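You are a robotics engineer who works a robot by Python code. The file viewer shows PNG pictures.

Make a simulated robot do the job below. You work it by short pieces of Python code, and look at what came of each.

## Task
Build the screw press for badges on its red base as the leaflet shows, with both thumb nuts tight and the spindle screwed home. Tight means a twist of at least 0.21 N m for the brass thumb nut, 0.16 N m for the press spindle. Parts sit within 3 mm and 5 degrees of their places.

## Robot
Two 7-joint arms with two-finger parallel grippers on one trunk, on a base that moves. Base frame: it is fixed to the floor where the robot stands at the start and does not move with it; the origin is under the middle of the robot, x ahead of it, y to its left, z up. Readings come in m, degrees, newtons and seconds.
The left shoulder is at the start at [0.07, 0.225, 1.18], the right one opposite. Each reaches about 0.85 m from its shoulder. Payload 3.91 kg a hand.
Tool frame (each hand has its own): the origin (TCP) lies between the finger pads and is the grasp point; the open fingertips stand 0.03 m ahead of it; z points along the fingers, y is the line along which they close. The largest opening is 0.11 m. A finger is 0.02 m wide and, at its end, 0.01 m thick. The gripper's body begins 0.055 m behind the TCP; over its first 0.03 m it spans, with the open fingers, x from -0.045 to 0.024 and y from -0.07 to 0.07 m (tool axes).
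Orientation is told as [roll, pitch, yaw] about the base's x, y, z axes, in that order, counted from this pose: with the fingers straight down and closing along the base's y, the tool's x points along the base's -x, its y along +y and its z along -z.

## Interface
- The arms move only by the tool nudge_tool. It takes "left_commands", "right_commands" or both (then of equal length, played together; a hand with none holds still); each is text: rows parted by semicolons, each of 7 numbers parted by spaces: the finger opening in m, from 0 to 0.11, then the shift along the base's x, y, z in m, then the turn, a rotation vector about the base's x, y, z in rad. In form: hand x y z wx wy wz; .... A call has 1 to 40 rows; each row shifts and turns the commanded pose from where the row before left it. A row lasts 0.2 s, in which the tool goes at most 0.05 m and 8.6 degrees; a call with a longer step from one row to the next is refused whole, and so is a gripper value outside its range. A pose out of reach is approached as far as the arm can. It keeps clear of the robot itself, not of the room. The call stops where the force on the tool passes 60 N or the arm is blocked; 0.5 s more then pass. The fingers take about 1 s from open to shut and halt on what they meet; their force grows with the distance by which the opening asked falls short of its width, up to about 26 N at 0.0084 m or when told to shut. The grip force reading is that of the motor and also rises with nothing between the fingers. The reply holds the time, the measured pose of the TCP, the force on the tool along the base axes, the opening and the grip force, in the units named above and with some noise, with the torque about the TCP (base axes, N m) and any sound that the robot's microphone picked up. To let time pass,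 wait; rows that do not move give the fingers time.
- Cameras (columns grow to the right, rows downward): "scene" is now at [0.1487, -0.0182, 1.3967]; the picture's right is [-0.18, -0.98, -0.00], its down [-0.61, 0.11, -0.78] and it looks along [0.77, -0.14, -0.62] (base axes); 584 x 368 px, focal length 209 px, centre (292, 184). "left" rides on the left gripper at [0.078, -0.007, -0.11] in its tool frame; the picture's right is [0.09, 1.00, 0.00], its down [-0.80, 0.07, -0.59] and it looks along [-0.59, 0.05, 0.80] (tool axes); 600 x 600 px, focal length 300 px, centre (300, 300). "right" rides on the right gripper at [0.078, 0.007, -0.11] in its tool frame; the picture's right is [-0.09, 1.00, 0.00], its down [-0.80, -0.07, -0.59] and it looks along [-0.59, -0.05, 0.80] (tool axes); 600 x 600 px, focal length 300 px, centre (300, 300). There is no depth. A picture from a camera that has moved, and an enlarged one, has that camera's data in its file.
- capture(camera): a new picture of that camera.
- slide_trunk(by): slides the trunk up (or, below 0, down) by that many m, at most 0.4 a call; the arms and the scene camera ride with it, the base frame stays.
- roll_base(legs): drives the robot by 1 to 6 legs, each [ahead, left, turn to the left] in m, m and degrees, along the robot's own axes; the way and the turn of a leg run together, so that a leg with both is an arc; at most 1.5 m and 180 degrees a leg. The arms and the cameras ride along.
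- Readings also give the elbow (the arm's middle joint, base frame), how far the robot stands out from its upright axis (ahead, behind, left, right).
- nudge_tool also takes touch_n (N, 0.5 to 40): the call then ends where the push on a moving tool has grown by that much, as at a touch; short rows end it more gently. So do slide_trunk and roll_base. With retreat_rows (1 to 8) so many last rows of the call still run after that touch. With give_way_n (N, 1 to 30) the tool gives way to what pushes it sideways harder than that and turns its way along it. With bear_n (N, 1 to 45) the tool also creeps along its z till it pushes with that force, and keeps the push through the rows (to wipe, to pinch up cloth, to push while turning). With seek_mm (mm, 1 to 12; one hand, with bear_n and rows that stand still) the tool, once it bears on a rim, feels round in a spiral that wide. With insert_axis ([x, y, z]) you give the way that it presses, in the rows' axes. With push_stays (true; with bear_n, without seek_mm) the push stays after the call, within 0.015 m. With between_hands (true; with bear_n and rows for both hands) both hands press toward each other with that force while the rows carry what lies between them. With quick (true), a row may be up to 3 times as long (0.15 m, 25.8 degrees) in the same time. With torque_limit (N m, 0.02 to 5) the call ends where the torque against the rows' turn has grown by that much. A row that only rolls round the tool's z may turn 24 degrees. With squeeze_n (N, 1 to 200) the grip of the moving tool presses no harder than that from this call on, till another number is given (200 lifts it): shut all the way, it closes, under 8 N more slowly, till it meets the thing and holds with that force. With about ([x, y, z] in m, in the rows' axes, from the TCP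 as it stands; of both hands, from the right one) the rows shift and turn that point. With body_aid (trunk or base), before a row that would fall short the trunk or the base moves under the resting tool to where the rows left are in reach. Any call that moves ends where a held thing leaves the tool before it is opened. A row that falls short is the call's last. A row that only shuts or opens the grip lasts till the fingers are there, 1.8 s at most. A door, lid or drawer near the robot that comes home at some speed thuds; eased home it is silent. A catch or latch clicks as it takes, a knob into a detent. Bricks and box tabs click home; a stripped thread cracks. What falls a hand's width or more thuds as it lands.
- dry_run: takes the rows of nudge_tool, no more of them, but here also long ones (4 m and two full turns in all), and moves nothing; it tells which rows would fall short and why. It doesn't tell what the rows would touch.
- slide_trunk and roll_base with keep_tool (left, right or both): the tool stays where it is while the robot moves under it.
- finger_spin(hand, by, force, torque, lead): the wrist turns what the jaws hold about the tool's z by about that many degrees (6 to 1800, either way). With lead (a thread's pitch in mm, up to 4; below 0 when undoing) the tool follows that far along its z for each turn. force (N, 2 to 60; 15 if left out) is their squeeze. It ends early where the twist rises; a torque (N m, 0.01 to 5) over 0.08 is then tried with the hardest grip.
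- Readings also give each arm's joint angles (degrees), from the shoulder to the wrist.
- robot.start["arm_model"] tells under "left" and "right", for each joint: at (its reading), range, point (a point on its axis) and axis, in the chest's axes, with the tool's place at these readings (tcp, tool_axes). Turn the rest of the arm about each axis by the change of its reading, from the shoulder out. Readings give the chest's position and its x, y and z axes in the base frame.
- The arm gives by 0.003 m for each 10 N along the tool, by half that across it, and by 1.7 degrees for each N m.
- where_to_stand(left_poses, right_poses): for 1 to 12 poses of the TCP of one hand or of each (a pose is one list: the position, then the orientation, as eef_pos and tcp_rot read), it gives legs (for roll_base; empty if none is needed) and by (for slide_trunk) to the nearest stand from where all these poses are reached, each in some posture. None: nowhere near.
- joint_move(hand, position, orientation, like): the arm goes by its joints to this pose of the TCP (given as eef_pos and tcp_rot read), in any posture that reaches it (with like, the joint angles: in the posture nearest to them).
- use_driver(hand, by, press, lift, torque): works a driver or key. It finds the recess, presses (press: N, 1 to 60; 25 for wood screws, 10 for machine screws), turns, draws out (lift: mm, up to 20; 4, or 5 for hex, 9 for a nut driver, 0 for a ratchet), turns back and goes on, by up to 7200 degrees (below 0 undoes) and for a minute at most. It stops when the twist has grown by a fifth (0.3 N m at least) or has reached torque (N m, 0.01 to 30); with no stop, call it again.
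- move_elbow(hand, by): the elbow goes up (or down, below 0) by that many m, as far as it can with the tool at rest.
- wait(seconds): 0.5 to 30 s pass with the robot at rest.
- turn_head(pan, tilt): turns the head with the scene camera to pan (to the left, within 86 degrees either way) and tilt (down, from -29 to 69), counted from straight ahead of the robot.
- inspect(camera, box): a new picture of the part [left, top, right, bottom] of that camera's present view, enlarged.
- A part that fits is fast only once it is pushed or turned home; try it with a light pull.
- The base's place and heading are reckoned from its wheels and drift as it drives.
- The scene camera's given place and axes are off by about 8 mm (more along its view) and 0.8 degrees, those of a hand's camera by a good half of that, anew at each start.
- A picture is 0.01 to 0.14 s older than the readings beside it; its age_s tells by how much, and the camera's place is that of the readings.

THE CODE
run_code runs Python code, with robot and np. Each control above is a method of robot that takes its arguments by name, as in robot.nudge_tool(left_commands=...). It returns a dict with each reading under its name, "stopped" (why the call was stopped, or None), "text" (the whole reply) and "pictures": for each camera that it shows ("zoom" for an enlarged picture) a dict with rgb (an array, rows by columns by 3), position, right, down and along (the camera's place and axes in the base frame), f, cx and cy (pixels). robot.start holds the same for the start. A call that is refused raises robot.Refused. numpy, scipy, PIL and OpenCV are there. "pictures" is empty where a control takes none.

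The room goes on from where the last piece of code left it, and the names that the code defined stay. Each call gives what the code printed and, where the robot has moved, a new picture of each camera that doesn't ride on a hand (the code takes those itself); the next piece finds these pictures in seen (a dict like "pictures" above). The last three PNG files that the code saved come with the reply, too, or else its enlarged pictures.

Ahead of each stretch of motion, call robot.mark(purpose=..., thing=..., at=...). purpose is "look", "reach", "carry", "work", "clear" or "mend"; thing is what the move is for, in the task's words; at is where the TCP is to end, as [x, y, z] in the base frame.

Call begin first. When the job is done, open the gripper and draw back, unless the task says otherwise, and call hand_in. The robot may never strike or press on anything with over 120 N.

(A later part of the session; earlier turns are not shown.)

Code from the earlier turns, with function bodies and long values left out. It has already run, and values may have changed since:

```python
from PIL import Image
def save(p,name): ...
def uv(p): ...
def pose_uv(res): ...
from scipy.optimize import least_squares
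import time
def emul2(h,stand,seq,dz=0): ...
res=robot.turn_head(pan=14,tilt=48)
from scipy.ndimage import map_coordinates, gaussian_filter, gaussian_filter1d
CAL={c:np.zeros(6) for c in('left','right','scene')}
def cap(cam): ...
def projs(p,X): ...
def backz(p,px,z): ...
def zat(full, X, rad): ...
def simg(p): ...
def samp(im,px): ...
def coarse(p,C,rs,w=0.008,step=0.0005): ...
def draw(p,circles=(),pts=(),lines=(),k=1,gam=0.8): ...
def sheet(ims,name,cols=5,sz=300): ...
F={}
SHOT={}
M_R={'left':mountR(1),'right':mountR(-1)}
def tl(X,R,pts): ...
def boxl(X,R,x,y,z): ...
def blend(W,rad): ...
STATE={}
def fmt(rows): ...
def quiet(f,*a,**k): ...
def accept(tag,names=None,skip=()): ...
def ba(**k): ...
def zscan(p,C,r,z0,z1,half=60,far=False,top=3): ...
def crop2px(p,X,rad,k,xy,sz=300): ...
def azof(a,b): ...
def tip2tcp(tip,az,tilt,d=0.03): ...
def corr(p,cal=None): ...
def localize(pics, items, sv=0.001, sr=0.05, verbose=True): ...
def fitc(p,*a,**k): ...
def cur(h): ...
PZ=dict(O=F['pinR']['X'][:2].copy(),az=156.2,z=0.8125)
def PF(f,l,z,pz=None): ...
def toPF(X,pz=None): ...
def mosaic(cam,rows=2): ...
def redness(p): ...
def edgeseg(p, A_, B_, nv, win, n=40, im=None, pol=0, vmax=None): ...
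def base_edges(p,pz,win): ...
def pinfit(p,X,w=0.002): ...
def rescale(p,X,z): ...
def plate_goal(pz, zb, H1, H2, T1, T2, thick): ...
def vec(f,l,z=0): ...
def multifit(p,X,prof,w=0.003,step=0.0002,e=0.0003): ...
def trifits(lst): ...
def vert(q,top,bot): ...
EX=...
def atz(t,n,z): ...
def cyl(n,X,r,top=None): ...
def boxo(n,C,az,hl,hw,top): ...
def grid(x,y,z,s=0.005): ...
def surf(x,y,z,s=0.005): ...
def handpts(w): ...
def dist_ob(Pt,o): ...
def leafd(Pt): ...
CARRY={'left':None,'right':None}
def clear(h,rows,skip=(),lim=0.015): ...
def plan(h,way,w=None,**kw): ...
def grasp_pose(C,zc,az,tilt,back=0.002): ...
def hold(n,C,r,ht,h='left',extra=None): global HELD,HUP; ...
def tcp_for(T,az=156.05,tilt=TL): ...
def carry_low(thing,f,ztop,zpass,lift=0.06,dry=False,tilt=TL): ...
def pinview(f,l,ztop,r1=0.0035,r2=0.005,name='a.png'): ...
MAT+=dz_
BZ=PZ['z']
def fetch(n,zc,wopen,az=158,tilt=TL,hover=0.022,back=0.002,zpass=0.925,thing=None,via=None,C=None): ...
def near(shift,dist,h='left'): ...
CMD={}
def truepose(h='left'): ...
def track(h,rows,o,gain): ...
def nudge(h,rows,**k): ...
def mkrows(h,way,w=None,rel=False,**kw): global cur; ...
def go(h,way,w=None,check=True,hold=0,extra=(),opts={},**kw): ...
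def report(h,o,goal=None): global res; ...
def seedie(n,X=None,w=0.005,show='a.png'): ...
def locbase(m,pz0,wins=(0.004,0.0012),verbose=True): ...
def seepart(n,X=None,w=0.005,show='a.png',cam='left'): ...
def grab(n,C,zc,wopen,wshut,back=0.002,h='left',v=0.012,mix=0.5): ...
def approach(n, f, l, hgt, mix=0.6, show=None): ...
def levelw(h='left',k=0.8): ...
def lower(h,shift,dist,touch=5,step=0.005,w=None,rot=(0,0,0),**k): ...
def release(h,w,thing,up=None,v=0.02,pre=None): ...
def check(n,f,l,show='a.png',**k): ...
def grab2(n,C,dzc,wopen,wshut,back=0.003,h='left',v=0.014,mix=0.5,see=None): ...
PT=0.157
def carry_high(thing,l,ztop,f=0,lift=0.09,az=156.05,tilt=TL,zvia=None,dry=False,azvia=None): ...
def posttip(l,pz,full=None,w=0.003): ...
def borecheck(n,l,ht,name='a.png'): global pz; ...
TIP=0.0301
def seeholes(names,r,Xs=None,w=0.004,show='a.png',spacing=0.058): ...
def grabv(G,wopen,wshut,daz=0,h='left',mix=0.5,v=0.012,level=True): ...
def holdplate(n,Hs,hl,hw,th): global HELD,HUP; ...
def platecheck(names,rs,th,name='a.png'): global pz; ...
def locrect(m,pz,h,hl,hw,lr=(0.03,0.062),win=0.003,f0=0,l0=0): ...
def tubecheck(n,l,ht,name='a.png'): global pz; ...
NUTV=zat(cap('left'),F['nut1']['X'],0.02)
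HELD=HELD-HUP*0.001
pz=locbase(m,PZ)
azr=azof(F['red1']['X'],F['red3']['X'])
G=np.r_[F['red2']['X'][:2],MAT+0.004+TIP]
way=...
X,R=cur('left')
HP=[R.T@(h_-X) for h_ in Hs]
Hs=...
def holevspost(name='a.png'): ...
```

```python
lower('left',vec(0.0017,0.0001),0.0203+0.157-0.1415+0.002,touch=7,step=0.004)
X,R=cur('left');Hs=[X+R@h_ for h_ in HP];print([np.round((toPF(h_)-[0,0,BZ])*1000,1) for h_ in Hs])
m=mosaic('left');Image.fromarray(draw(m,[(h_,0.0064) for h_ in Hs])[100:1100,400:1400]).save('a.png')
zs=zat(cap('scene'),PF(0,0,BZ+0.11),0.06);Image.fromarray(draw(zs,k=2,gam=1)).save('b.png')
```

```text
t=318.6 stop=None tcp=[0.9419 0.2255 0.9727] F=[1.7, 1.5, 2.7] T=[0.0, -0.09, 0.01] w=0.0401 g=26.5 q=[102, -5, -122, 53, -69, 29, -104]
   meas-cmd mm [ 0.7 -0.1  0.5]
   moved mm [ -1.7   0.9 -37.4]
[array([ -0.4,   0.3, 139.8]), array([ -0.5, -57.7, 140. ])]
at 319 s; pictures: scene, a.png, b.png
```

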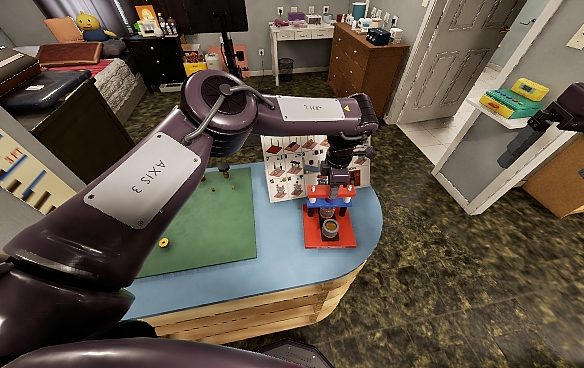

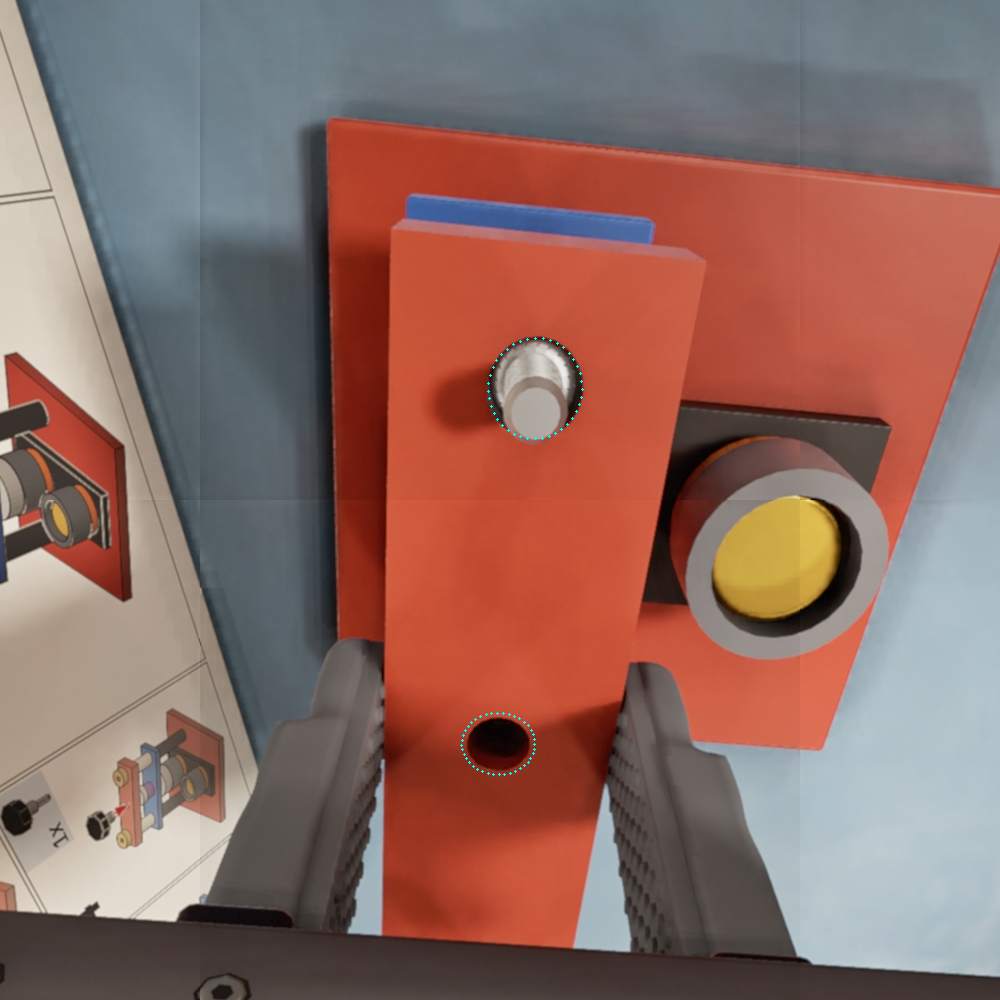

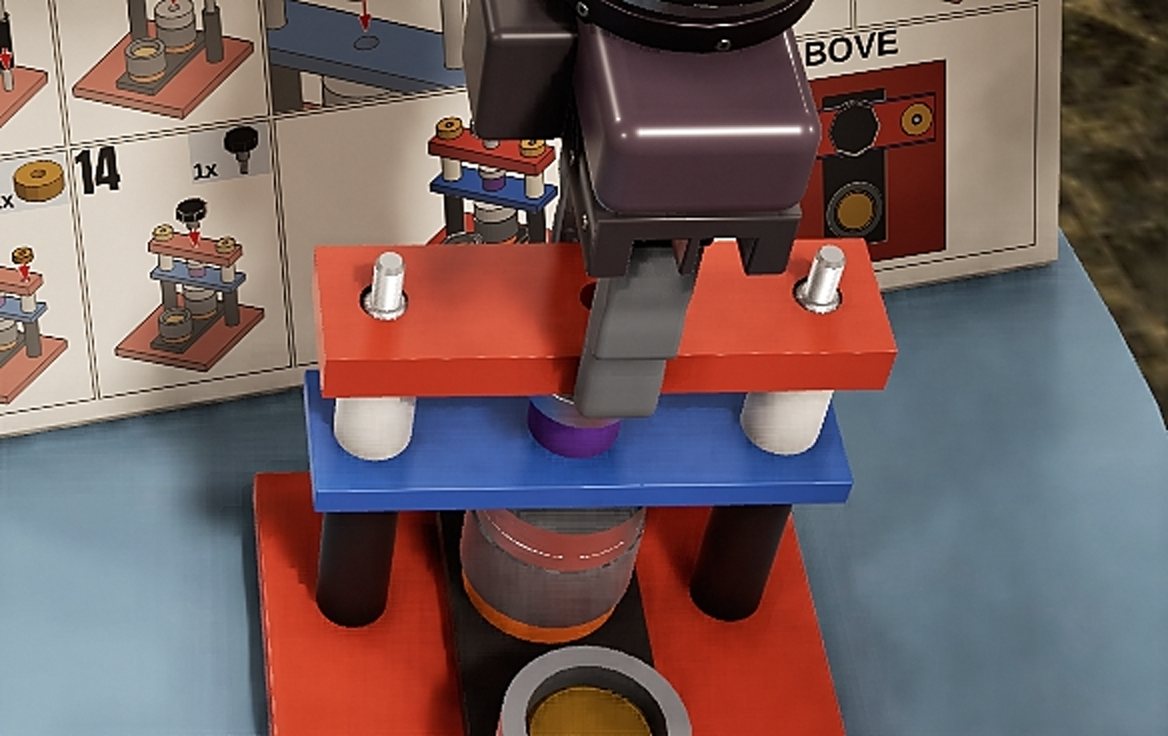

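```python
def toroom(X): return (*uv(np.array(X)),X[2])
N1,N2,SPX=toroom(np.r_[F['nut1']['X'][:2],0.84]),toroom(np.r_[F['nut2']['X'][:2],0.84]),toroom(np.r_[EX['spindle'][:2],0.885])
PL,PR_,PC=toroom(PF(0,0.058,0.985)),toroom(PF(0,-0.058,0.985)),toroom(PF(0,0,1.0))
print(N1,N2,SPX,PL,PR_,PC,pose_uv(res))
def up(p,d): return (p[0],p[1],p[2]+d)
def seqE(hd):
    a1=hd+35;a2=hd-10
    return [[('s',(0.85,0.25,1.06),a2,0),('n2u',up(N2,0.1),a1,0),('n2',N2,a1,0),('t',(0.75,0.15,1.03),a1-20,0),('Ru',up(PR_,0.05),a2,0),('R',PR_,a2,0),('Ru2',up(PR_,0.06),a2,0),('t2',(0.72,0.2,1.03),a1-20,0),('spu',up(SPX,0.07),a1,0),('sp',SPX,a1,0),('t3',(0.72,0.2,1.08),a1-20,0),('Cu',up(PC,0.08),a2,0),('C',PC,a2,0)],
            [('s',(0.85,0.25,1.06),a2,0),('n1u',up(N1,0.1),a1,0),('n1',N1,a1,0),('t',(0.85,0.2,1.03),a1-20,0),('Lu',up(PL,0.05),a2,0),('L',PL,a2,0)]]
t0=time.time()
for hd in (115,125,135,145):
  for v in (0.10,0.16,0.22):
    for dz in (-0.14,-0.07,0.0):
        st=(1.365,v,hd);print(st,dz,[emul2('left',st,s_,dz) for s_ in seqE(hd)])
print(time.time()-t0)
```

```text
(np.float64(0.8682975883838705), np.float64(-0.07423724422556355), np.float64(0.84)) (np.float64(0.5721400298586027), np.float64(-0.04872740882006376), np.float64(0.84)) (np.float64(0.5746900879334101), np.float64(0.11028130416294116), np.float64(0.885)) (np.float64(0.8303592645555679), np.float64(0.4268900152779616), np.float64(0.985)) (np.float64(0.8451991621065587), np.float64(0.5419368641729926), np.float64(0.985)) (np.float64(0.8377792133310633), np.float64(0.4844134397254772), np.float64(1.0)) (np.float64(1.3797815936328652), np.float64(0.25000720764000206), 157.4)
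(1.365, 0.1, 115) -0.14 [['s', 'n2u', 'n2', 't', 'Ru', 't2', 'spu', 'sp', 't3', 'Cu'], ['s', 'n1u', 'n1', 't', 'Lu']]
(1.365, 0.1, 115) -0.07 [['s', 'n2u', 'n2', 't', 'Ru', 't2', 'spu', 'sp', 't3', 'Cu'], ['s', 'n1u', 'n1', 't', 'Lu']]
(1.365, 0.1, 115) 0.0 [['s', 'n2u', 'n2', 't', 'Ru', 't2', 'spu', 't3', 'Cu'], ['s', 'n1u', 'n1', 't', 'Lu']]
(1.365, 0.16, 115) -0.14 [['s', 'n2u', 'n2', 't', 'Ru', 't2', 'spu', 'sp', 't3', 'Cu'], ['s', 'n1u', 'n1', 't', 'Lu']]
(1.365, 0.16, 115) -0.07 [['s', 'n2u', 'n2', 't', 'Ru', 't2', 'spu', 'sp', 't3', 'Cu'], ['s', 'n1u', 'n1', 't', 'Lu']]
(1.365, 0.16, 115) 0.0 [['s', 'n2u', 'n2', 't', 'Ru', 't2', 'spu', 'sp', 't3', 'Cu'], ['s', 'n1u', 'n1', 't', 'Lu']]
(1.365, 0.22, 115) -0.14 [['s', 'n2u', 'n2', 't', 'Ru', 't2', 'spu', 'sp', 't3', 'Cu', 'C'], ['s', 'n1u', 'n1', 't', 'Lu', 'L']]
(1.365, 0.22, 115) -0.07 [['s', 'n2u', 'n2', 't', 'Ru', 't2', 'spu', 'sp', 't3', 'Cu'], ['s', 'n1u', 'n1', 't', 'Lu', 'L']]
(1.365, 0.22, 115) 0.0 [['s', 'n2u', 'n2', 't', 'Ru', 't2', 'spu', 'sp', 't3', 'Cu'], ['s', 'n1u', 'n1', 't', 'Lu']]
(1.365, 0.1, 125) -0.14 [['s', 'n2u', 'n2', 't', 'Ru', 'Ru2', 't2', 'spu', 'sp', 't3', 'Cu'], ['s', 'n1u', 'n1', 't', 'Lu']]
(1.365, 0.1, 125) -0.07 [['n2u', 'n2', 't', 'Ru', 't2', 'spu', 't3', 'Cu'], ['n1u', 'n1', 't']]
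(1.365, 0.1, 125) 0.0 [['n2u', 'n2', 't', 'Ru', 't3'], ['n1u', 'n1', 't']]
(1.365, 0.16, 125) -0.14 [['s', 'n2u', 'n2', 't', 'Ru', 't2', 'spu', 'sp', 't3', 'Cu'], ['s', 'n1u', 'n1', 't', 'Lu']]
(1.365, 0.16, 125) -0.07 [['s', 'n2u', 'n2', 't', 'Ru', 't2', 'spu', 'sp', 't3', 'Cu'], ['s', 'n1u', 'n1', 't', 'Lu']]
(1.365, 0.16, 125) 0.0 [['s', 'n2u', 'n2', 't', 'Ru', 't2', 'spu', 't3', 'Cu'], ['s', 'n1u', 'n1', 't', 'Lu']]
(1.365, 0.22, 125) -0.14 [['s', 'n2u', 'n2', 't', 'Ru', 't2', 'spu', 'sp', 't3', 'Cu'], ['s', 'n1u', 'n1', 't', 'Lu']]
(1.365, 0.22, 125) -0.07 [['s', 'n2u', 'n2', 't', 'Ru', 't2', 'spu', 'sp', 't3', 'Cu'], ['s', 'n1u', 'n1', 't', 'Lu']]
(1.365, 0.22, 125) 0.0 [['s', 'n2u', 'n2', 't', 'Ru', 't2', 'spu', 't3', 'Cu'], ['s', 'n1u', 'n1', 't', 'Lu']]
(1.365, 0.1, 135) -0.14 [['n2u', 'n2', 't', 'Ru', 'R', 'Ru2', 't2', 'spu', 't3', 'Cu', 'C'], ['n1u', 'n1', 't']]
(1.365, 0.1, 135) -0.07 [['Ru', 'R', 'Ru2', 't2'], ['n1u', 'n1', 't']]
(1.365, 0.1, 135) 0.0 [['Ru', 'R', 'Ru2'], ['n1u', 'n1', 't']]
(1.365, 0.16, 135) -0.14 [['n2u', 'n2', 't', 'Ru', 'Ru2', 't2', 'spu', 't3', 'Cu'], ['n1u', 'n1', 't']]
(1.365, 0.16, 135) -0.07 [['n2u', 'n2', 't', 't3'], ['n1u', 'n1', 't']]
(1.365, 0.16, 135) 0.0 [[], ['n1u', 'n1', 't']]
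(1.365, 0.22, 135) -0.14 [['s', 'n2u', 'n2', 't', 'Ru', 't2', 'spu', 'sp', 't3', 'Cu'], ['s', 'n1u', 'n1', 't', 'Lu']]
(1.365, 0.22, 135) -0.07 [['s', 'n2u', 'n2', 't', 'Ru', 't2', 'spu', 't3', 'Cu'], ['s', 'n1u', 'n1', 't', 'Lu']]
(1.365, 0.22, 135) 0.0 [['n2u', 'n2', 't', 'Ru', 't3'], ['n1u', 'n1', 't']]
(1.365, 0.1, 145) -0.14 [['n2u', 'n2', 'Ru', 'R', 'Ru2', 't2', 'spu', 'sp', 't3', 'Cu', 'C'], ['n1u', 'n1', 't', 'Lu']]
(1.365, 0.1, 145) -0.07 [['n2u', 'n2', 'Ru', 'R', 'Ru2', 't2', 'spu', 'sp', 'Cu', 'C'], ['n1u', 'n1', 't']]
(1.365, 0.1, 145) 0.0 [['n2u', 'n2', 'Ru', 'R', 'Ru2', 't2', 'spu', 'sp', 'Cu', 'C'], ['n1u']]
(1.365, 0.16, 145) -0.14 [['n2u', 'n2', 'Ru', 'R', 'Ru2', 't2', 'spu', 'sp', 't3', 'Cu'], ['n1u', 'n1', 't']]
(1.365, 0.16, 145) -0.07 [['n2u', 'n2', 'Ru', 'R', 'Ru2', 'spu', 'sp'], ['n1u', 'n1', 't']]
(1.365, 0.16, 145) 0.0 [['n2u', 'n2', 'Ru', 'R', 'Ru2', 'spu', 'sp'], ['n1u', 'n1']]
(1.365, 0.22, 145) -0.14 [['n2u', 'n2', 't', 'spu', 'sp', 't3', 'Cu'], ['n1u', 'n1', 't']]
(1.365, 0.22, 145) -0.07 [['n2u', 'n2', 'spu', 'sp'], ['n1u', 'n1', 't']]
(1.365, 0.22, 145) 0.0 [['n2u', 'n2', 'sp'], ['n1u', 'n1', 't']]
51.180997371673584
at 319 s; pictures: scene
```

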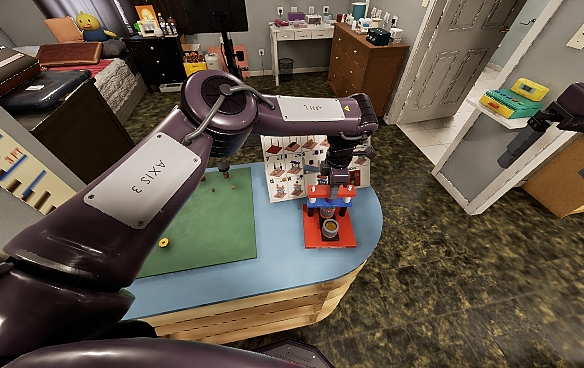

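```python
full=cap('left');X,R=cur('left');Hs=seeholes(['red2','red3'],[0.0054,0.00645],[X+R@h_ for h_ in HP],w=0,show=None)
Hs=[X+R@h_ for h_ in HP];zb=Hs[0][2];T_=np.r_[Hs[1][:2],zb+0.017];p2=zat(full,T_,0.01);T2=multifit(p2,T_,[(0.00295,0),(0.004,-0.0011)],0.002,0.0002,0.0002);o=fitc(p2,T2,0.00295,(0.0005,0.0003))
print('stud - hole',(toPF(o['C'])-toPF(Hs[1]))*1000,o['r'],o['fr'])
q=corr(NUTV);cs=backz(q,[(296,141),(371,151),(433,196),(463,269),(456,345),(411,408),(342,439),(266,431),(204,387),(173,316),(179,238),(224,172)],F['nut1']['X'][2]);c=cs.mean(0);d=cs-c
ph=np.degrees(np.angle(np.exp(12j*np.arctan2(d[:,1],d[:,0])).mean())/12);print(c,F['nut1']['X'],np.linalg.norm(d,axis=1).mean(),'corner az',ph)
# closing axis (az+90) must lie on a flat's normal (corner+15)
aznut=(ph+15)%30+150;print(aznut)
boxo('redP',PF(0,0,0),66.05,0.075,0.020,BZ+0.140)
release('left',0.056,'red top bar',[0,0,0.04],v=0.025)
G=np.r_[F['nut1']['X'][:2],MAT+0.0058+TIP]
way=[(*PF(0,0.02,1.04),66.05,0,0.056),(*PF(-0.01,0.2,1.025),95,0,0.05),(*(G+[0,0.02,0.10]),aznut-3,0,0.048),(*(G+[0,0,0.05]),aznut,0,0.048),(*(G+[0,0,0.022]),aznut,0,0.048)]
plan('left',way,rad=0.04)
```

```text
holes dz 0.09 [(5.48, 1.0), (6.52, 0.92)] az 65.91
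stud - hole [ 0.4434 -0.78   16.7813] 0.002957925514193308 1.0
[ 0.8103 -0.3172  0.822 ] [ 0.8109 -0.3192  0.822 ] 0.015106567498683972 corner az 1.9448979639677075
166.94489796396772
t=320.7 stop=None tcp=[0.9435 0.2269 1.0117] F=[-0.3, -0.3, 0.3] T=[0.01, 0.04, 0.0] w=0.0557 g=0.0 q=[106, -5, -121, 54, -72, 32, -105]
   meas-cmd mm [ 1.9  1.  -0.4]
19 rows; near: {'nut1': (14.7, 18)} every row is in reach
at 321 s; pictures: scene, 1576_zoom.png, 1577_zoom.png, 1578_zoom.png
```

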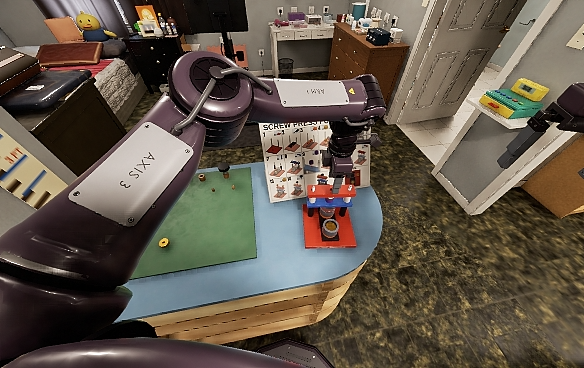

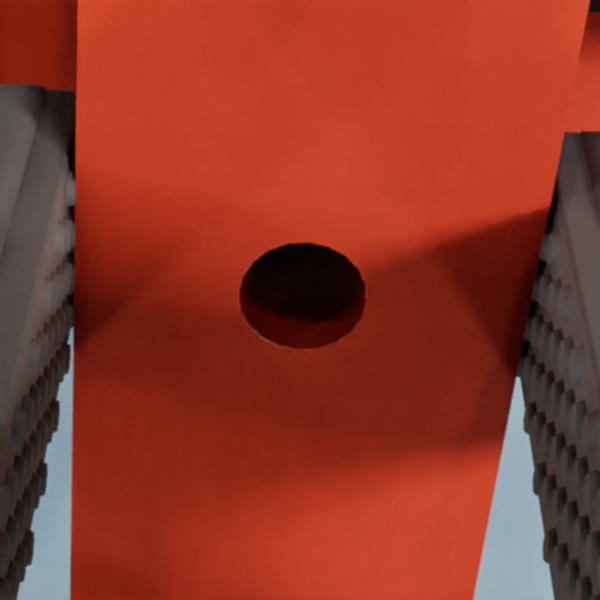

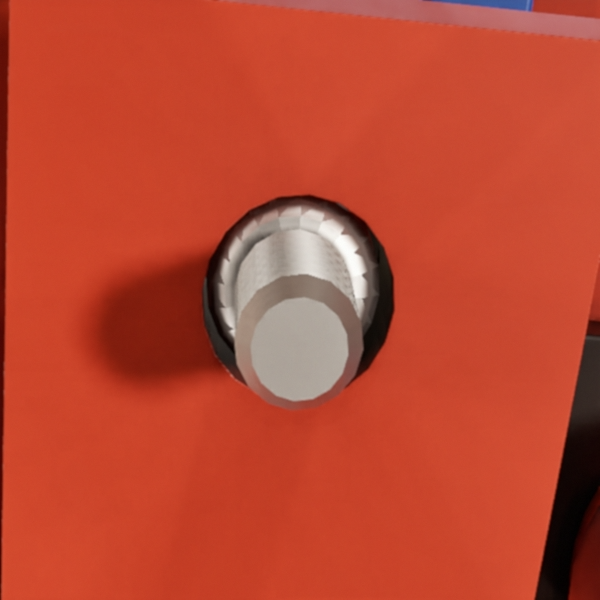

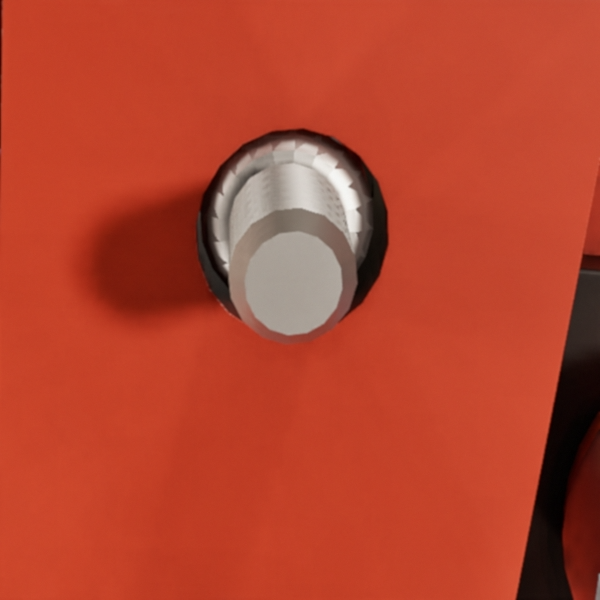

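```python
robot.mark(purpose='reach',thing='brass thumb nut',at=G.tolist());go('left',way,rad=0.04)
def polypts(C,Rc,ph,n,k=7,m=0.15):
    a=np.radians(ph)+2*np.pi*np.arange(n+1)/n;V_=Rc*np.column_stack([np.cos(a),np.sin(a),0*a]);t=np.linspace(m,1-m,k)
    Pt=(V_[:-1,None]*(1-t)[None,:,None]+V_[1:,None]*t[None,:,None]).reshape(-1,3);an=(a[:-1]+np.pi/n).repeat(k)
    return np.array(C)+Pt,np.column_stack([np.cos(an),np.sin(an),0*an])
def fitpoly(p,C,Rc,ph,n,wins=(0.0015,0.0008,0.0005),use=None):
    im=simg(p);q=corr(p);C=np.array(C,float)
    for wn in wins:
        Pt,nv=polypts(C,Rc,ph,n);t=np.linspace(-wn,wn,41);px=projs(q,(Pt[:,None]+t[None,:,None]*nv[:,None]).reshape(-1,3)).reshape(len(Pt),41,2);pr=samp(im,px)
        g=gaussian_filter1d(np.linalg.norm(np.gradient(pr,axis=1),axis=2),1,axis=1);k=np.argmax(g*np.exp(-0.35*(t/wn)**2),1);ok=(k>1)&(k<39);E=Pt+t[k][:,None]*nv
        if use is not None: ok&=use(nv)
        a0=np.arctan2(nv[:,1],nv[:,0]);ph0=ph
        def f(v):
            a=a0+np.radians(v[3]-ph0);return (((E[:,0]*1000-v[0])*np.cos(a)+(E[:,1]*1000-v[1])*np.sin(a))-v[2]*np.cos(np.pi/n))[ok]
        o=least_squares(f,[C[0]*1000,C[1]*1000,Rc*1000,ph],loss='cauchy',f_scale=wn*200);C[:2]=o.x[:2]/1000;Rc=o.x[2]/1000;ph=o.x[3]
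    return dict(C=C,R=Rc,ph=ph,fr=float((np.abs(o.fun)<0.25).sum()/len(Pt)),E=E[ok])
def seenut(X,ph,w=0.004,show='a.png'):
    full=cap('left');p=zat(full,X,0.022);C=coarse(p,X,[0.0147,0.0045],w) if w else X;o=fitpoly(p,C,0.0151,ph,12);oh=fitc(p,o['C'],0.0045,(0.0008,0.0005))
    print('nut d mm',np.round((o['C']-X)*1000,2),'R',round(o['R']*1000,2),'ph',round(o['ph'],1),'fr',round(o['fr'],2),'hole',np.round((oh['C']-o['C'])*1000,2),round(oh['r']*1000,2),round(oh['fr'],2))
    if show: Image.fromarray(np.hstack([full['rgb'],draw(p,[(oh['C'],oh['r'])],pts=polypts(o['C'],o['R'],o['ph'],12,2,0)[0][::2])])).save(show)
    o['p']=p;return o
o=fitpoly(NUTV,c,0.0151,ph,12);print(o['C'],o['R'],o['ph'],o['fr'])
p=SHOT['L20']['nut2'];best=max([fitpoly(p,F['nut2']['X'],0.0151,k,12) for k in(0,7,15,22)],key=lambda o:o['fr']);print('nut2',best['C'],best['R'],best['ph'],best['fr']);PH2=best['ph']
on=seenut(np.r_[c[:2],0.822],ph)
```

```text
t=325.5 stop=None tcp=[ 0.8117 -0.3197  0.8641] rot_err=[-0.06  0.01 -0.18] F=[-0.9, 0.2, -0.7] T=[-0.03, 0.03, 0.01] w=0.049 g=0.0 q=[110, 91, -134, 98, -66, -4, -57]
   meas-cmd mm [ 0.7 -0.5 -0.9]
[ 0.8102 -0.3173  0.822 ] 0.015149649535906161 1.7998767374368552 0.9285714285714286
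nut2 [ 0.5342 -0.2104  0.822 ] 0.014963090608545775 10.090030119175351 1.0
nut d mm [ 0.97 -1.21  0.  ] R 14.93 ph 2.0 fr 0.92 hole [ 0.26 -0.08  0.  ] 4.35 0.8
at 326 s; pictures: scene, a.png
```

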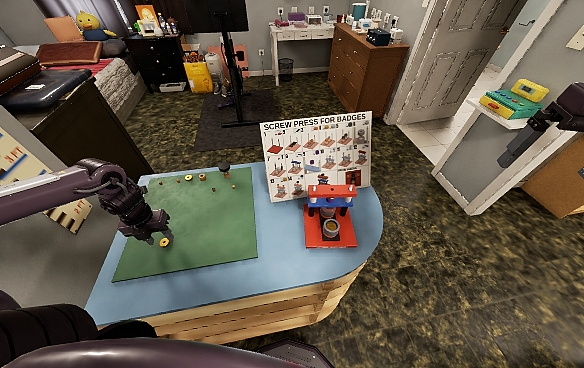

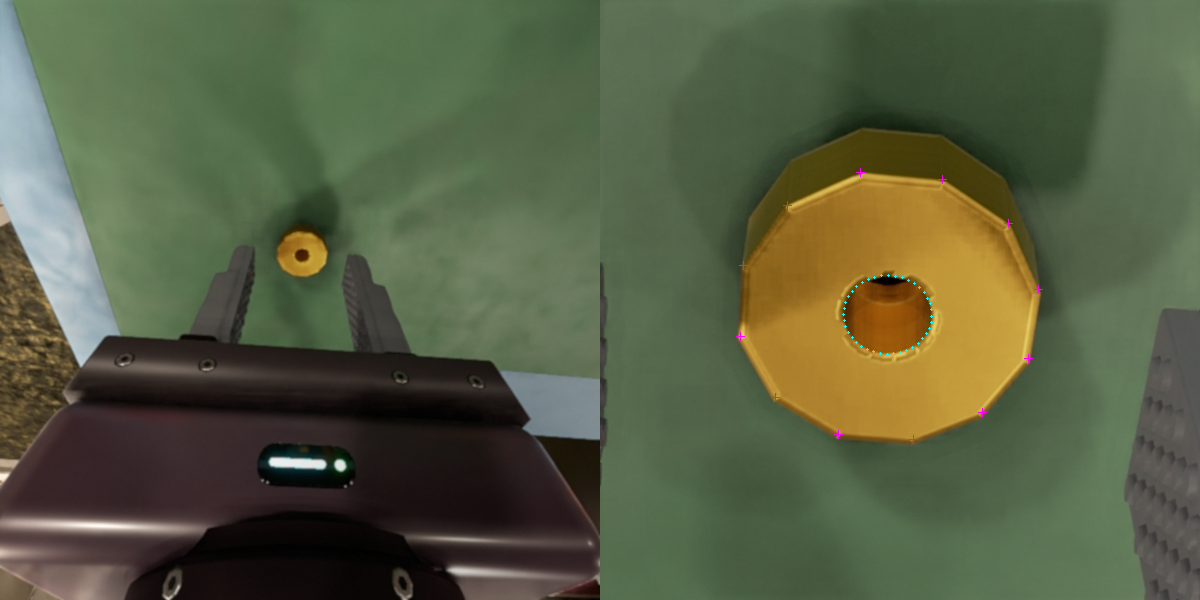

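```python
CAL['left'][:3]+=M_R['left'].T@np.array([-0.0008,0,0])
RN=0.01497
def nutC(X,ph,w=0.003,show=None):
    o=seenut(X,ph,w,show);q=corr(o['p']);z=q['position'][2]-(q['position'][2]-o['C'][2])*RN/o['R'];C=rescale(o['p'],o['C'],z);print('   top',C,'dz',round((z-X[2])*1000,2));return C,o['ph']
C,ph=nutC(on['C'],2.0)
grabv(np.r_[C[:2],C[2]-0.009+TIP],0.048,None)
C,ph=nutC(C,ph);X,R=cur('left');d=np.r_[C[:2],C[2]-0.009+TIP]-X;print('left over',d*1000,R.T@(C-X)*1000)
nudge('left',([[0.048,*(d*0.7),0,0,0]] if np.linalg.norm(d)>0.0009 else [])+[[0.016,0,0,0,0,0,0]]*2)
C,ph=nutC(C,ph,show='a.png');hold('nut1',C,0.015,0.015)
```

```text
nut d mm [ 0.78 -0.19  0.  ] R 14.93 ph 1.8 fr 0.9 hole [ 0.29 -0.06  0.  ] 4.33 0.78
   top [ 0.8122 -0.3187  0.8216] dz -0.4
near {'mat': (5.3, 2)}
t=326.6 stop=None tcp=[ 0.8118 -0.3192  0.8437] F=[-0.3, 0.6, 0.4] T=[-0.02, 0.03, -0.02] w=0.049 g=0.0 q=[106, 88, -136, 97, -60, -3, -56]
   meas-cmd mm [-0.1 -0.7  0.3]
nut d mm [-0.26 -1.1   0.  ] R 14.99 ph 1.6 fr 0.81 hole [0.02 0.04 0.  ] 4.52 0.89
   top [ 0.8118 -0.3197  0.8218] dz 0.2
left over [ 0.0638 -0.5111 -0.8072] [-0.1424 -0.4176 21.9088]
t=327.8 stop=None tcp=[ 0.8104 -0.3192  0.843 ] F=[0.1, 0.1, 0.0] T=[0.0, 0.02, 0.0] w=0.0287 g=26.0 q=[106, 88, -136, 97, -60, -3, -56]
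   meas-cmd mm [-1.2 -0.2  0.1]
nut d mm [-0.39  0.41  0.  ] R 14.94 ph 1.3 fr 0.85 hole [-0.01 -0.06  0.  ] 4.53 0.84
   top [ 0.8116 -0.3194  0.8216] dz -0.24
held [-1.14  0.14 21.41]
at 328 s; pictures: scene, a.png
```

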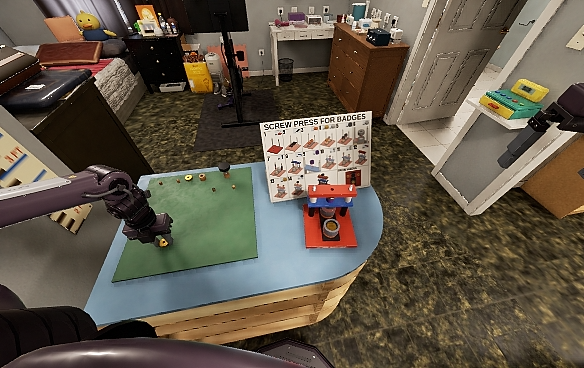

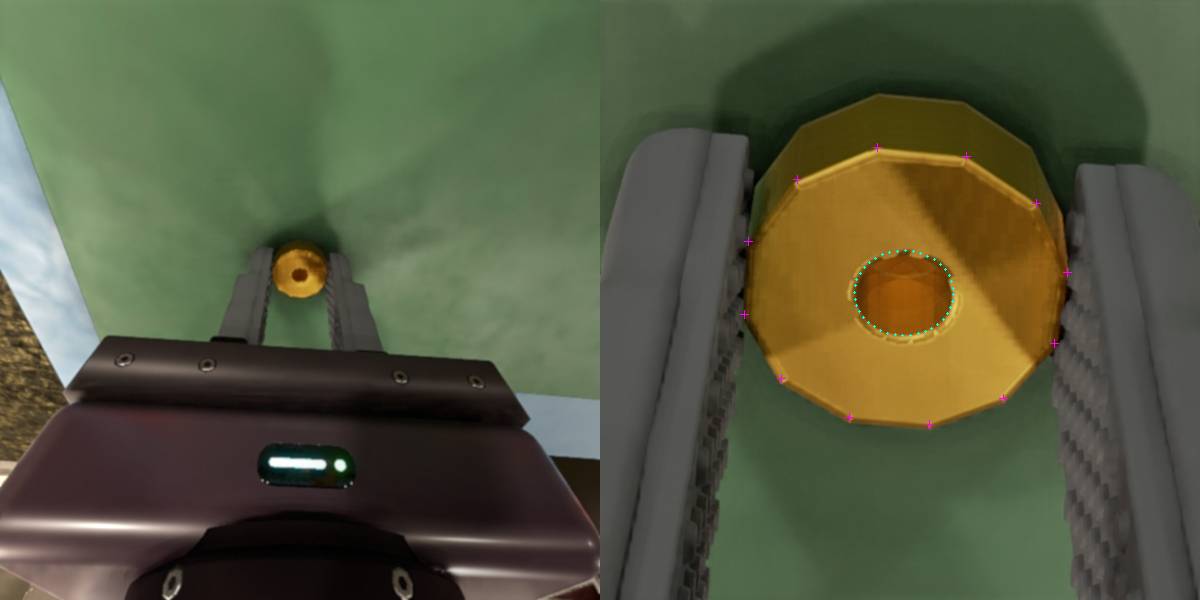

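```python
AZN=162
carry_high('brass thumb nut',0.058,BZ+PT+0.034+0.0145,az=AZN,tilt=0,lift=0.10,zvia=BZ+PT+0.05)
def barview(zb=None,studs=(0.058,-0.058),name='a.png',hole=True):
    # studs' tips and the bar's middle hole, in the present view's frame
    full=cap('left');out={};ims=[]
    for l in studs:
        T_=PF(0,l,BZ+PT);p=zat(full,T_,0.01);T2=multifit(p,T_,[(0.00295,0),(0.004,-0.0011)],0.004,0.0002,0.0002);o=fitc(p,T2,0.00295,(0.0005,0.0003));out[l]=o;ims.append(draw(p,[(o['C'],o['r'])]))
    if hole:
        T_=PF(0,0,BZ+0.140);p=zat(full,T_,0.012);o=fitc(p,coarse(p,T_,[0.0054],0.004),0.0054,(0.001,0.0005));out[0]=o;ims.append(draw(p,[(o['C'],o['r'])]))
    for k,o in out.items(): print(k,np.round(toPF(o['C'])*1000,2),round(o['r']*1000,2),round(o['fr'],2))
    if name: sheet([full['rgb']]+ims,name,2,500)
    return out
bv=barview();X,R=cur('left');print('nut',toPF(X+R@HELD)*1000)
```

```text
20 near {'mat': (3.5, 0)}
t=332.9 stop=None tcp=[0.9153 0.1711 1.0435] rot_err=[ 0.   0.1 -0.1] F=[0.6, -0.7, -0.7] T=[-0.01, 0.0, 0.05] w=0.0287 g=26.2 q=[113, 7, -121, 69, -72, 31, -8]
   meas-cmd mm [-1.2 -0.9 -0.2]
0.058 [ -0.96  58.72 973.8 ] 2.99 0.72
-0.058 [ -0.93 -56.73 973.8 ] 3.01 1.0
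0 [ -1.37   1.21 956.8 ] 5.47 1.0
nut [   0.8418   59.4261 1022.0579]
at 333 s; pictures: scene, a.png
```

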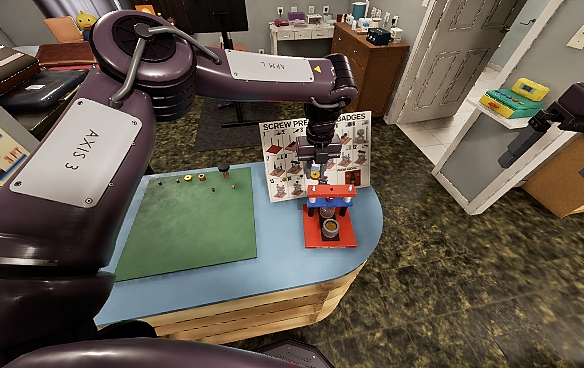

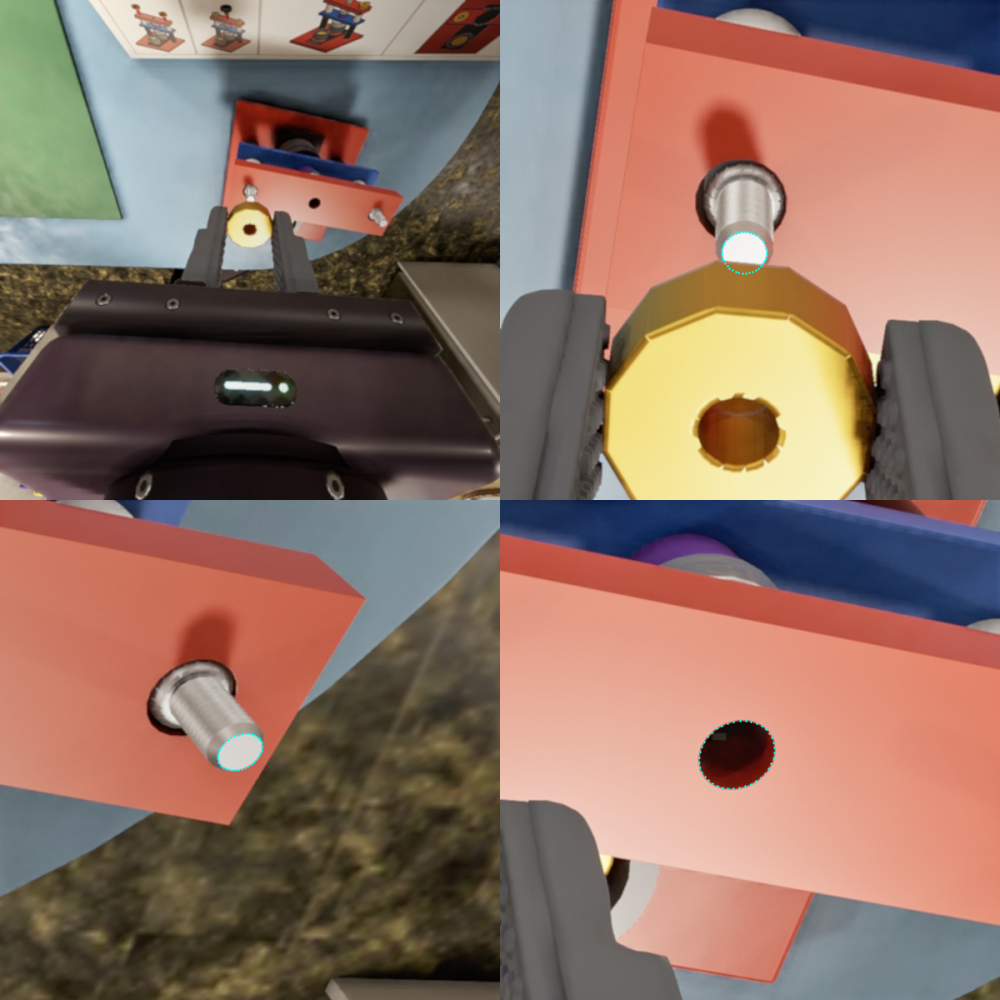

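```python
BM={0.058:(0,0.058,0.157),-0.058:(0,-0.058,0.157),0:(-0.00037,0.00026,0.140)}
def barloc(bv,az=None):
    def f(v):
        pz_=dict(O=PZ['O']+v[:2]/1000,az=PZ['az']+v[3],z=BZ+v[2]/1000);out=[]
        for k,o in bv.items():
            M=PF(BM[k][0],BM[k][1],pz_['z']+BM[k][2],pz_);out+=list((backz(o['q'],o['px'],M[2])[0]-M)[:2]*1000/0.06)
        return np.r_[out,v[2]/1.2,v[3]/0.15]
    o=least_squares(f,np.zeros(4));v=o.x;pz_=dict(O=PZ['O']+v[:2]/1000,az=PZ['az']+v[3],z=BZ+v[2]/1000)
    print('bar',np.round(toPF(np.r_[pz_['O'],v[2]/1000])*1000,2),round(pz_['az'],2),'res',np.round(o.fun,1));return pz_
def nutcheck(l,studs,name='a.png'):
    global pz
    pz=barloc(barview(studs=studs,name=name));X,R=cur('left');B_=X+R@(HELD+[0,0,0.0145]);e=toPF(B_,pz)-[0,l,pz['z']+PT];print('nut bottom - stud tip',np.round(e*1000,2),'tool lean',np.round(np.degrees(R[:2,2]),2),'cmd-true',np.round(toPF(np.r_[PZ['O'],0]+CMD['left'][0]-truepose()[0])*1000,1));return e
e=nutcheck(0.058,(0.058,-0.058),None)
d=toPF(np.r_[PZ['O'],0]+CMD['left'][0]-truepose()[0]);sh=vec(-e[0]-0.4*d[0],-e[1]-0.4*d[1]);dz=e[2]-0.003;w=0.016
nudge('left',[[w,*(sh+[0,0,-dz*0.2]),*levelw()],[w,0,0,-dz*0.35,0,0,0],[w,0,0,-dz*0.3,0,0,0],[w,0,0,-dz*0.15,0,0,0]])
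e=nutcheck(0.058,(-0.058,))
zs=zat(cap('scene'),PF(0,0.058,BZ+0.16),0.02);save(zs,'b.png')
```

```text
0.058 [ -0.96  58.72 973.8 ] 2.99 0.73
-0.058 [ -0.93 -56.73 973.8 ] 3.01 1.0
0 [ -1.37   1.21 956.8 ] 5.47 1.0
bar [-1.35  0.65 -0.87] 156.06 res [-0.1 -0.  -0.2 -0.1  0.3  0.1 -0.7  0.1]
nut bottom - stud tip [ 2.22  0.79 34.63] tool lean [-0.1  0. ] cmd-true [-2.1 -0.7 -0.6]
t=334.2 stop=None tcp=[0.9186 0.1701 1.014 ] F=[0.6, 0.4, -0.9] T=[0.01, -0.01, -0.01] w=0.0287 g=25.9 q=[110, 7, -121, 70, -70, 28, -7]
   meas-cmd mm [ 0.5 -1.5  1.5]
-0.058 [ -2.28 -58.5  973.8 ] 3.04 0.97
0 [ -2.76   0.11 956.8 ] 5.54 1.0
bar [-1.98  0.18  0.8 ] 156.16 res [-0.2  0.2  0.2 -0.2  0.7  0.7]
nut bottom - stud tip [-0.54  0.86  3.47] tool lean [-0.01  0.02] cmd-true [-0.9 -1.  -0.7]
at 334 s; pictures: scene, a.png, b.png
```

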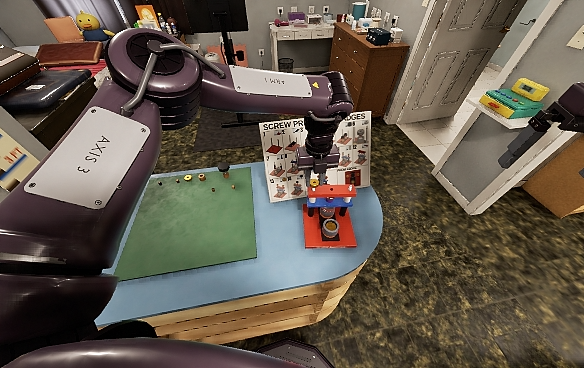

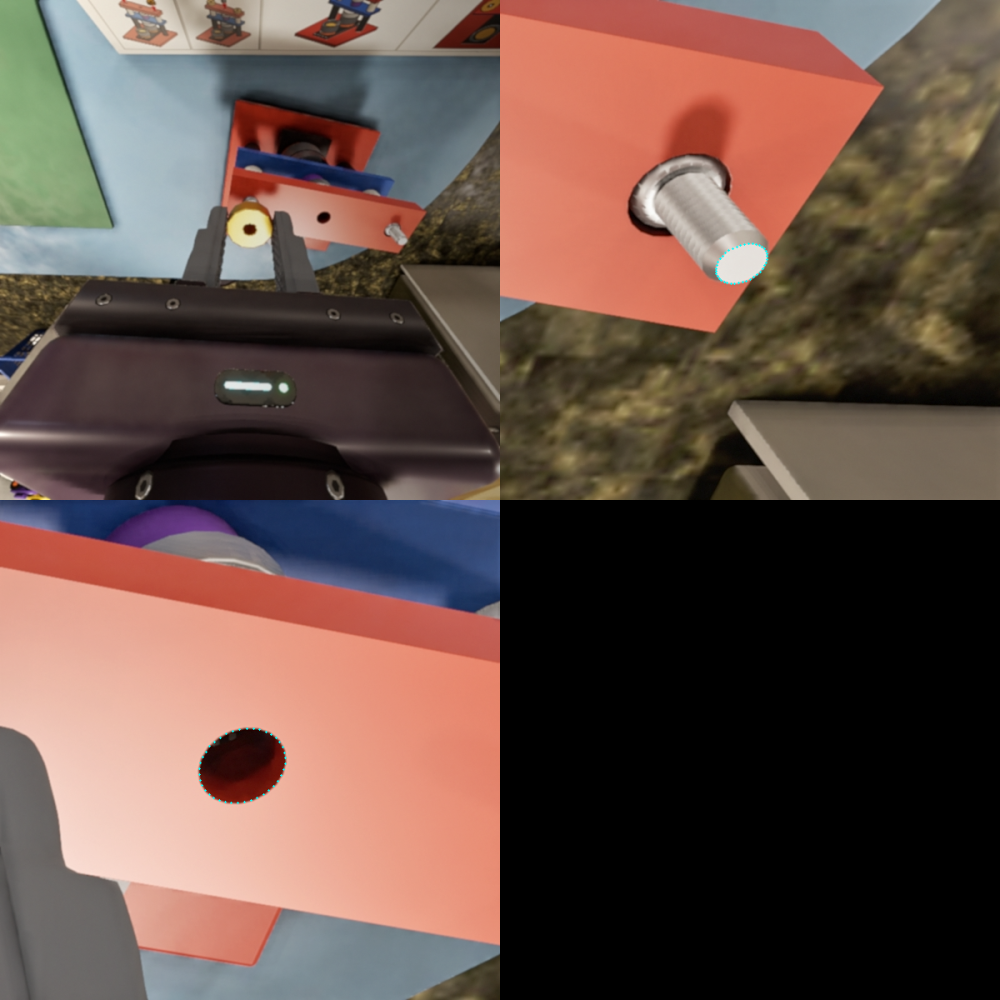

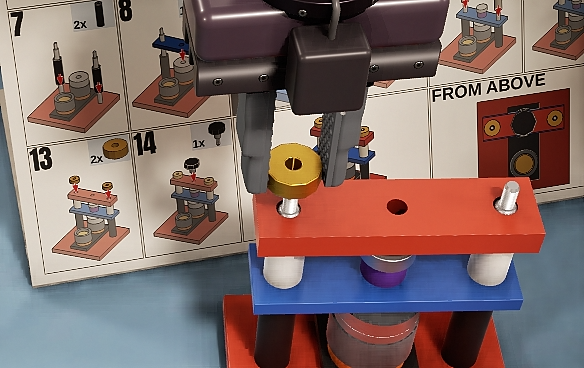

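```python
lower('left',vec(0.0006,-0.0005),0.012,touch=4,step=0.002)
e=nutcheck(0.058,(-0.058,),None)
zs=zat(cap('scene'),PF(0,0.058,BZ+0.16),0.02);Image.fromarray(draw(zs,k=3,gam=1)[250:850,550:1200]).save('b.png')
```

```text
t=335.9 stop=stopped in row 6 (left hand): the force on the tool changed  tcp=[0.9179 0.1734 1.0068] F=[-0.2, -1.6, -1.4] T=[-0.06, 0.0, -0.01] w=0.0287 g=25.8 q=[109, 7, -121, 69, -69, 28, -7]
   meas-cmd mm [0.1 1.1 0. ]
   moved mm [-0.7  3.3 -7.1]
-0.058 [ -0.06 -58.04 973.8 ] 3.0 0.96
0 [ -0.55  -0.26 956.8 ] 5.48 0.99
bar [-0.71 -0.97 -1.07] 156.1 res [-0.1 -0.   0.1  0.  -0.9  0.3]
nut bottom - stud tip [ 0.04 -0.71 -1.81] tool lean [ 0.07 -0.12] cmd-true [-1.1  0.1 -1.1]
at 336 s; pictures: scene, b.png
```

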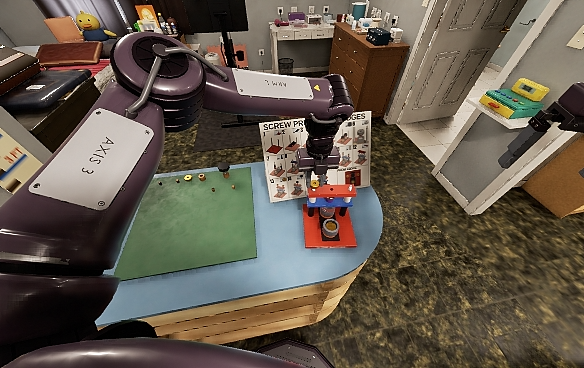

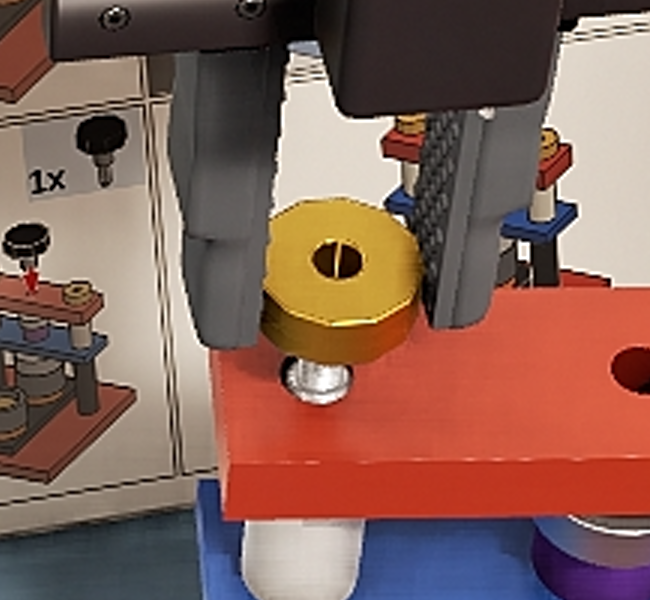

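```python
X,R=cur('left');ab=R@HELD;print(ab*1000)
robot.mark(purpose='work',thing='brass thumb nut',at=X.tolist())
def turn(deg,w,ab,bear=4,tq=0.15,step=18,first=(0,0,0),h='left'):
    n=int(np.ceil(abs(deg)/step));rows=[[w,*first,0,0,0]]+[[w,0,0,0,0,0,-np.radians(deg/n)]]*n
    o=robot.nudge_tool(**{h+'_commands':fmt(rows)},about=[float(x) for x in ab],bear_n=bear,torque_limit=tq);report(h,o);X,R=cur(h);CMD[h]=[X,R]
    STATE[h]=(np.degrees(np.arctan2(R[1,0],R[0,0])),0,w);print('   az',STATE[h][0],o['stopped']);return o
z0=X[2];o=turn(140,0.016,ab,first=vec(0,0.0004))
X,R=cur('left');print('dz',(X[2]-z0)*1000,toPF(X+R@HELD)*1000,o['left_eef_pos'])
zs2=zat(cap('scene'),PF(0,0.058,BZ+0.16),0.02);Image.fromarray(draw(zs2,k=3,gam=1)[250:850,550:1200]).save('b.png');save(cap('left'),'a.png')
```

```text
[  1.1569  -0.2703 -21.4093]
t=338.1 stop=None tcp=[0.9182 0.1715 0.9969] F=[-5.0, -1.8, 3.1] T=[-0.01, 0.07, 0.03] w=0.0287 g=26.1 q=[122, -3, -148, 78, -36, 42, -124]
   az 22.045945253552617 None
dz -9.959392812474377 [  0.2129  59.1897 975.4757] [0.9184, 0.1722, 0.9966]
at 338 s; pictures: scene, b.png, a.png
```

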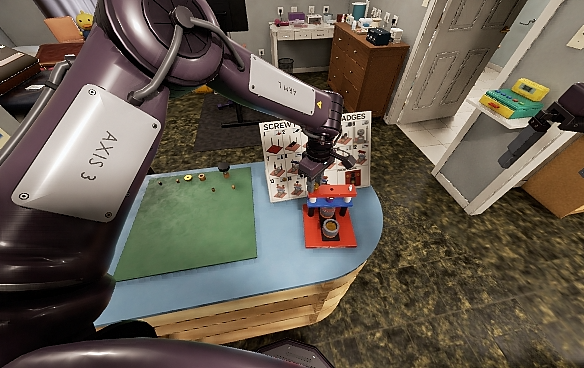

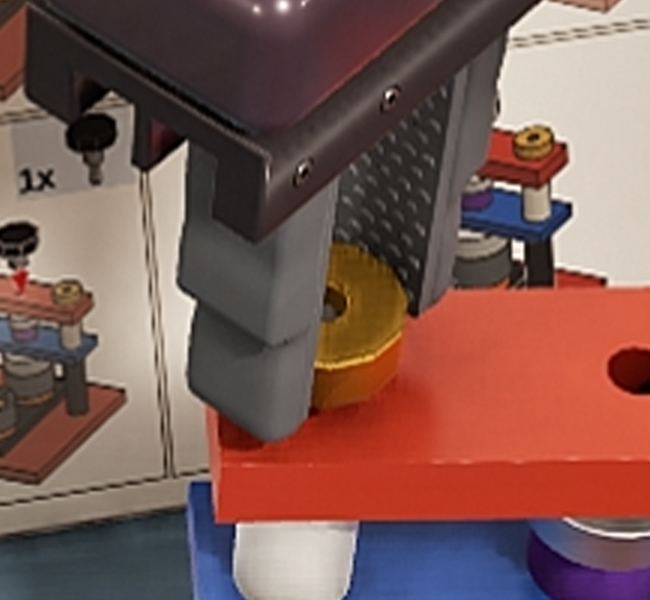

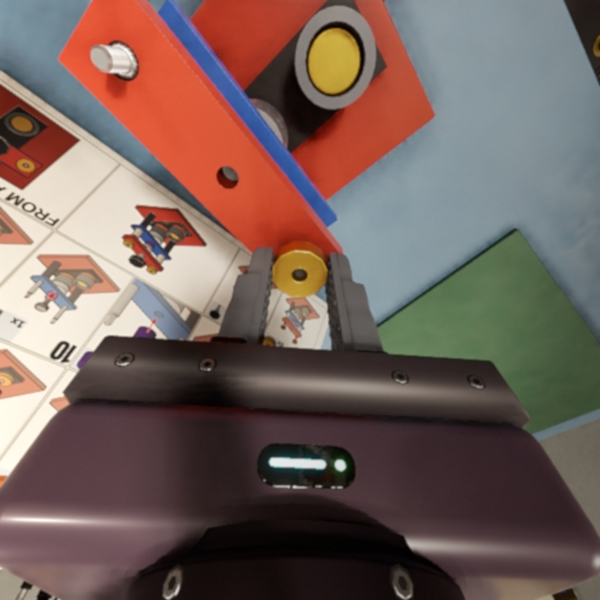

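```python
X,R=cur('left');ab=R@HELD;sh=np.r_[ab[:2]+np.array(res['left_ft_force'][:2])*0.00015*0.7,0.0006];CARRY['left']=None
rows=[[0.039,0,0,0,0,0,0]]+[[0.039,*(sh/6),0,0,np.radians(20)]]*6
o=nudge('left',rows);X,R=cur('left');STATE['left']=(np.degrees(np.arctan2(R[1,0],R[0,0])),0,0.039);print(STATE['left'])
C,ph=nutC(PF(0,0.058,BZ+0.158),(STATE['left'][0]+15)%30,show='a.png');print('nut in tool',R.T@(C-X)*1000,toPF(C)*1000)
```

```text
t=341.4 stop=None tcp=[0.9178 0.1717 0.9951] F=[0.5, -0.1, 0.0] T=[-0.02, 0.01, 0.0] w=0.039 g=0.0 q=[106, 8, -118, 68, -71, 24, -28]
   meas-cmd mm [ 1.1  0.8 -1.9]
(np.float64(142.46394892751655), 0, 0.039)
nut d mm [ 1.05 -0.51  0.  ] R 15.25 ph 6.3 fr 0.9 hole [ 0.03 -0.02  0.  ] 4.38 0.98
   top [0.9174 0.1722 0.9773] dz 2.51
nut in tool [ 0.7046  0.1047 17.7649] [  0.3841  57.7964 977.3067]
at 341 s; pictures: scene, a.png
```

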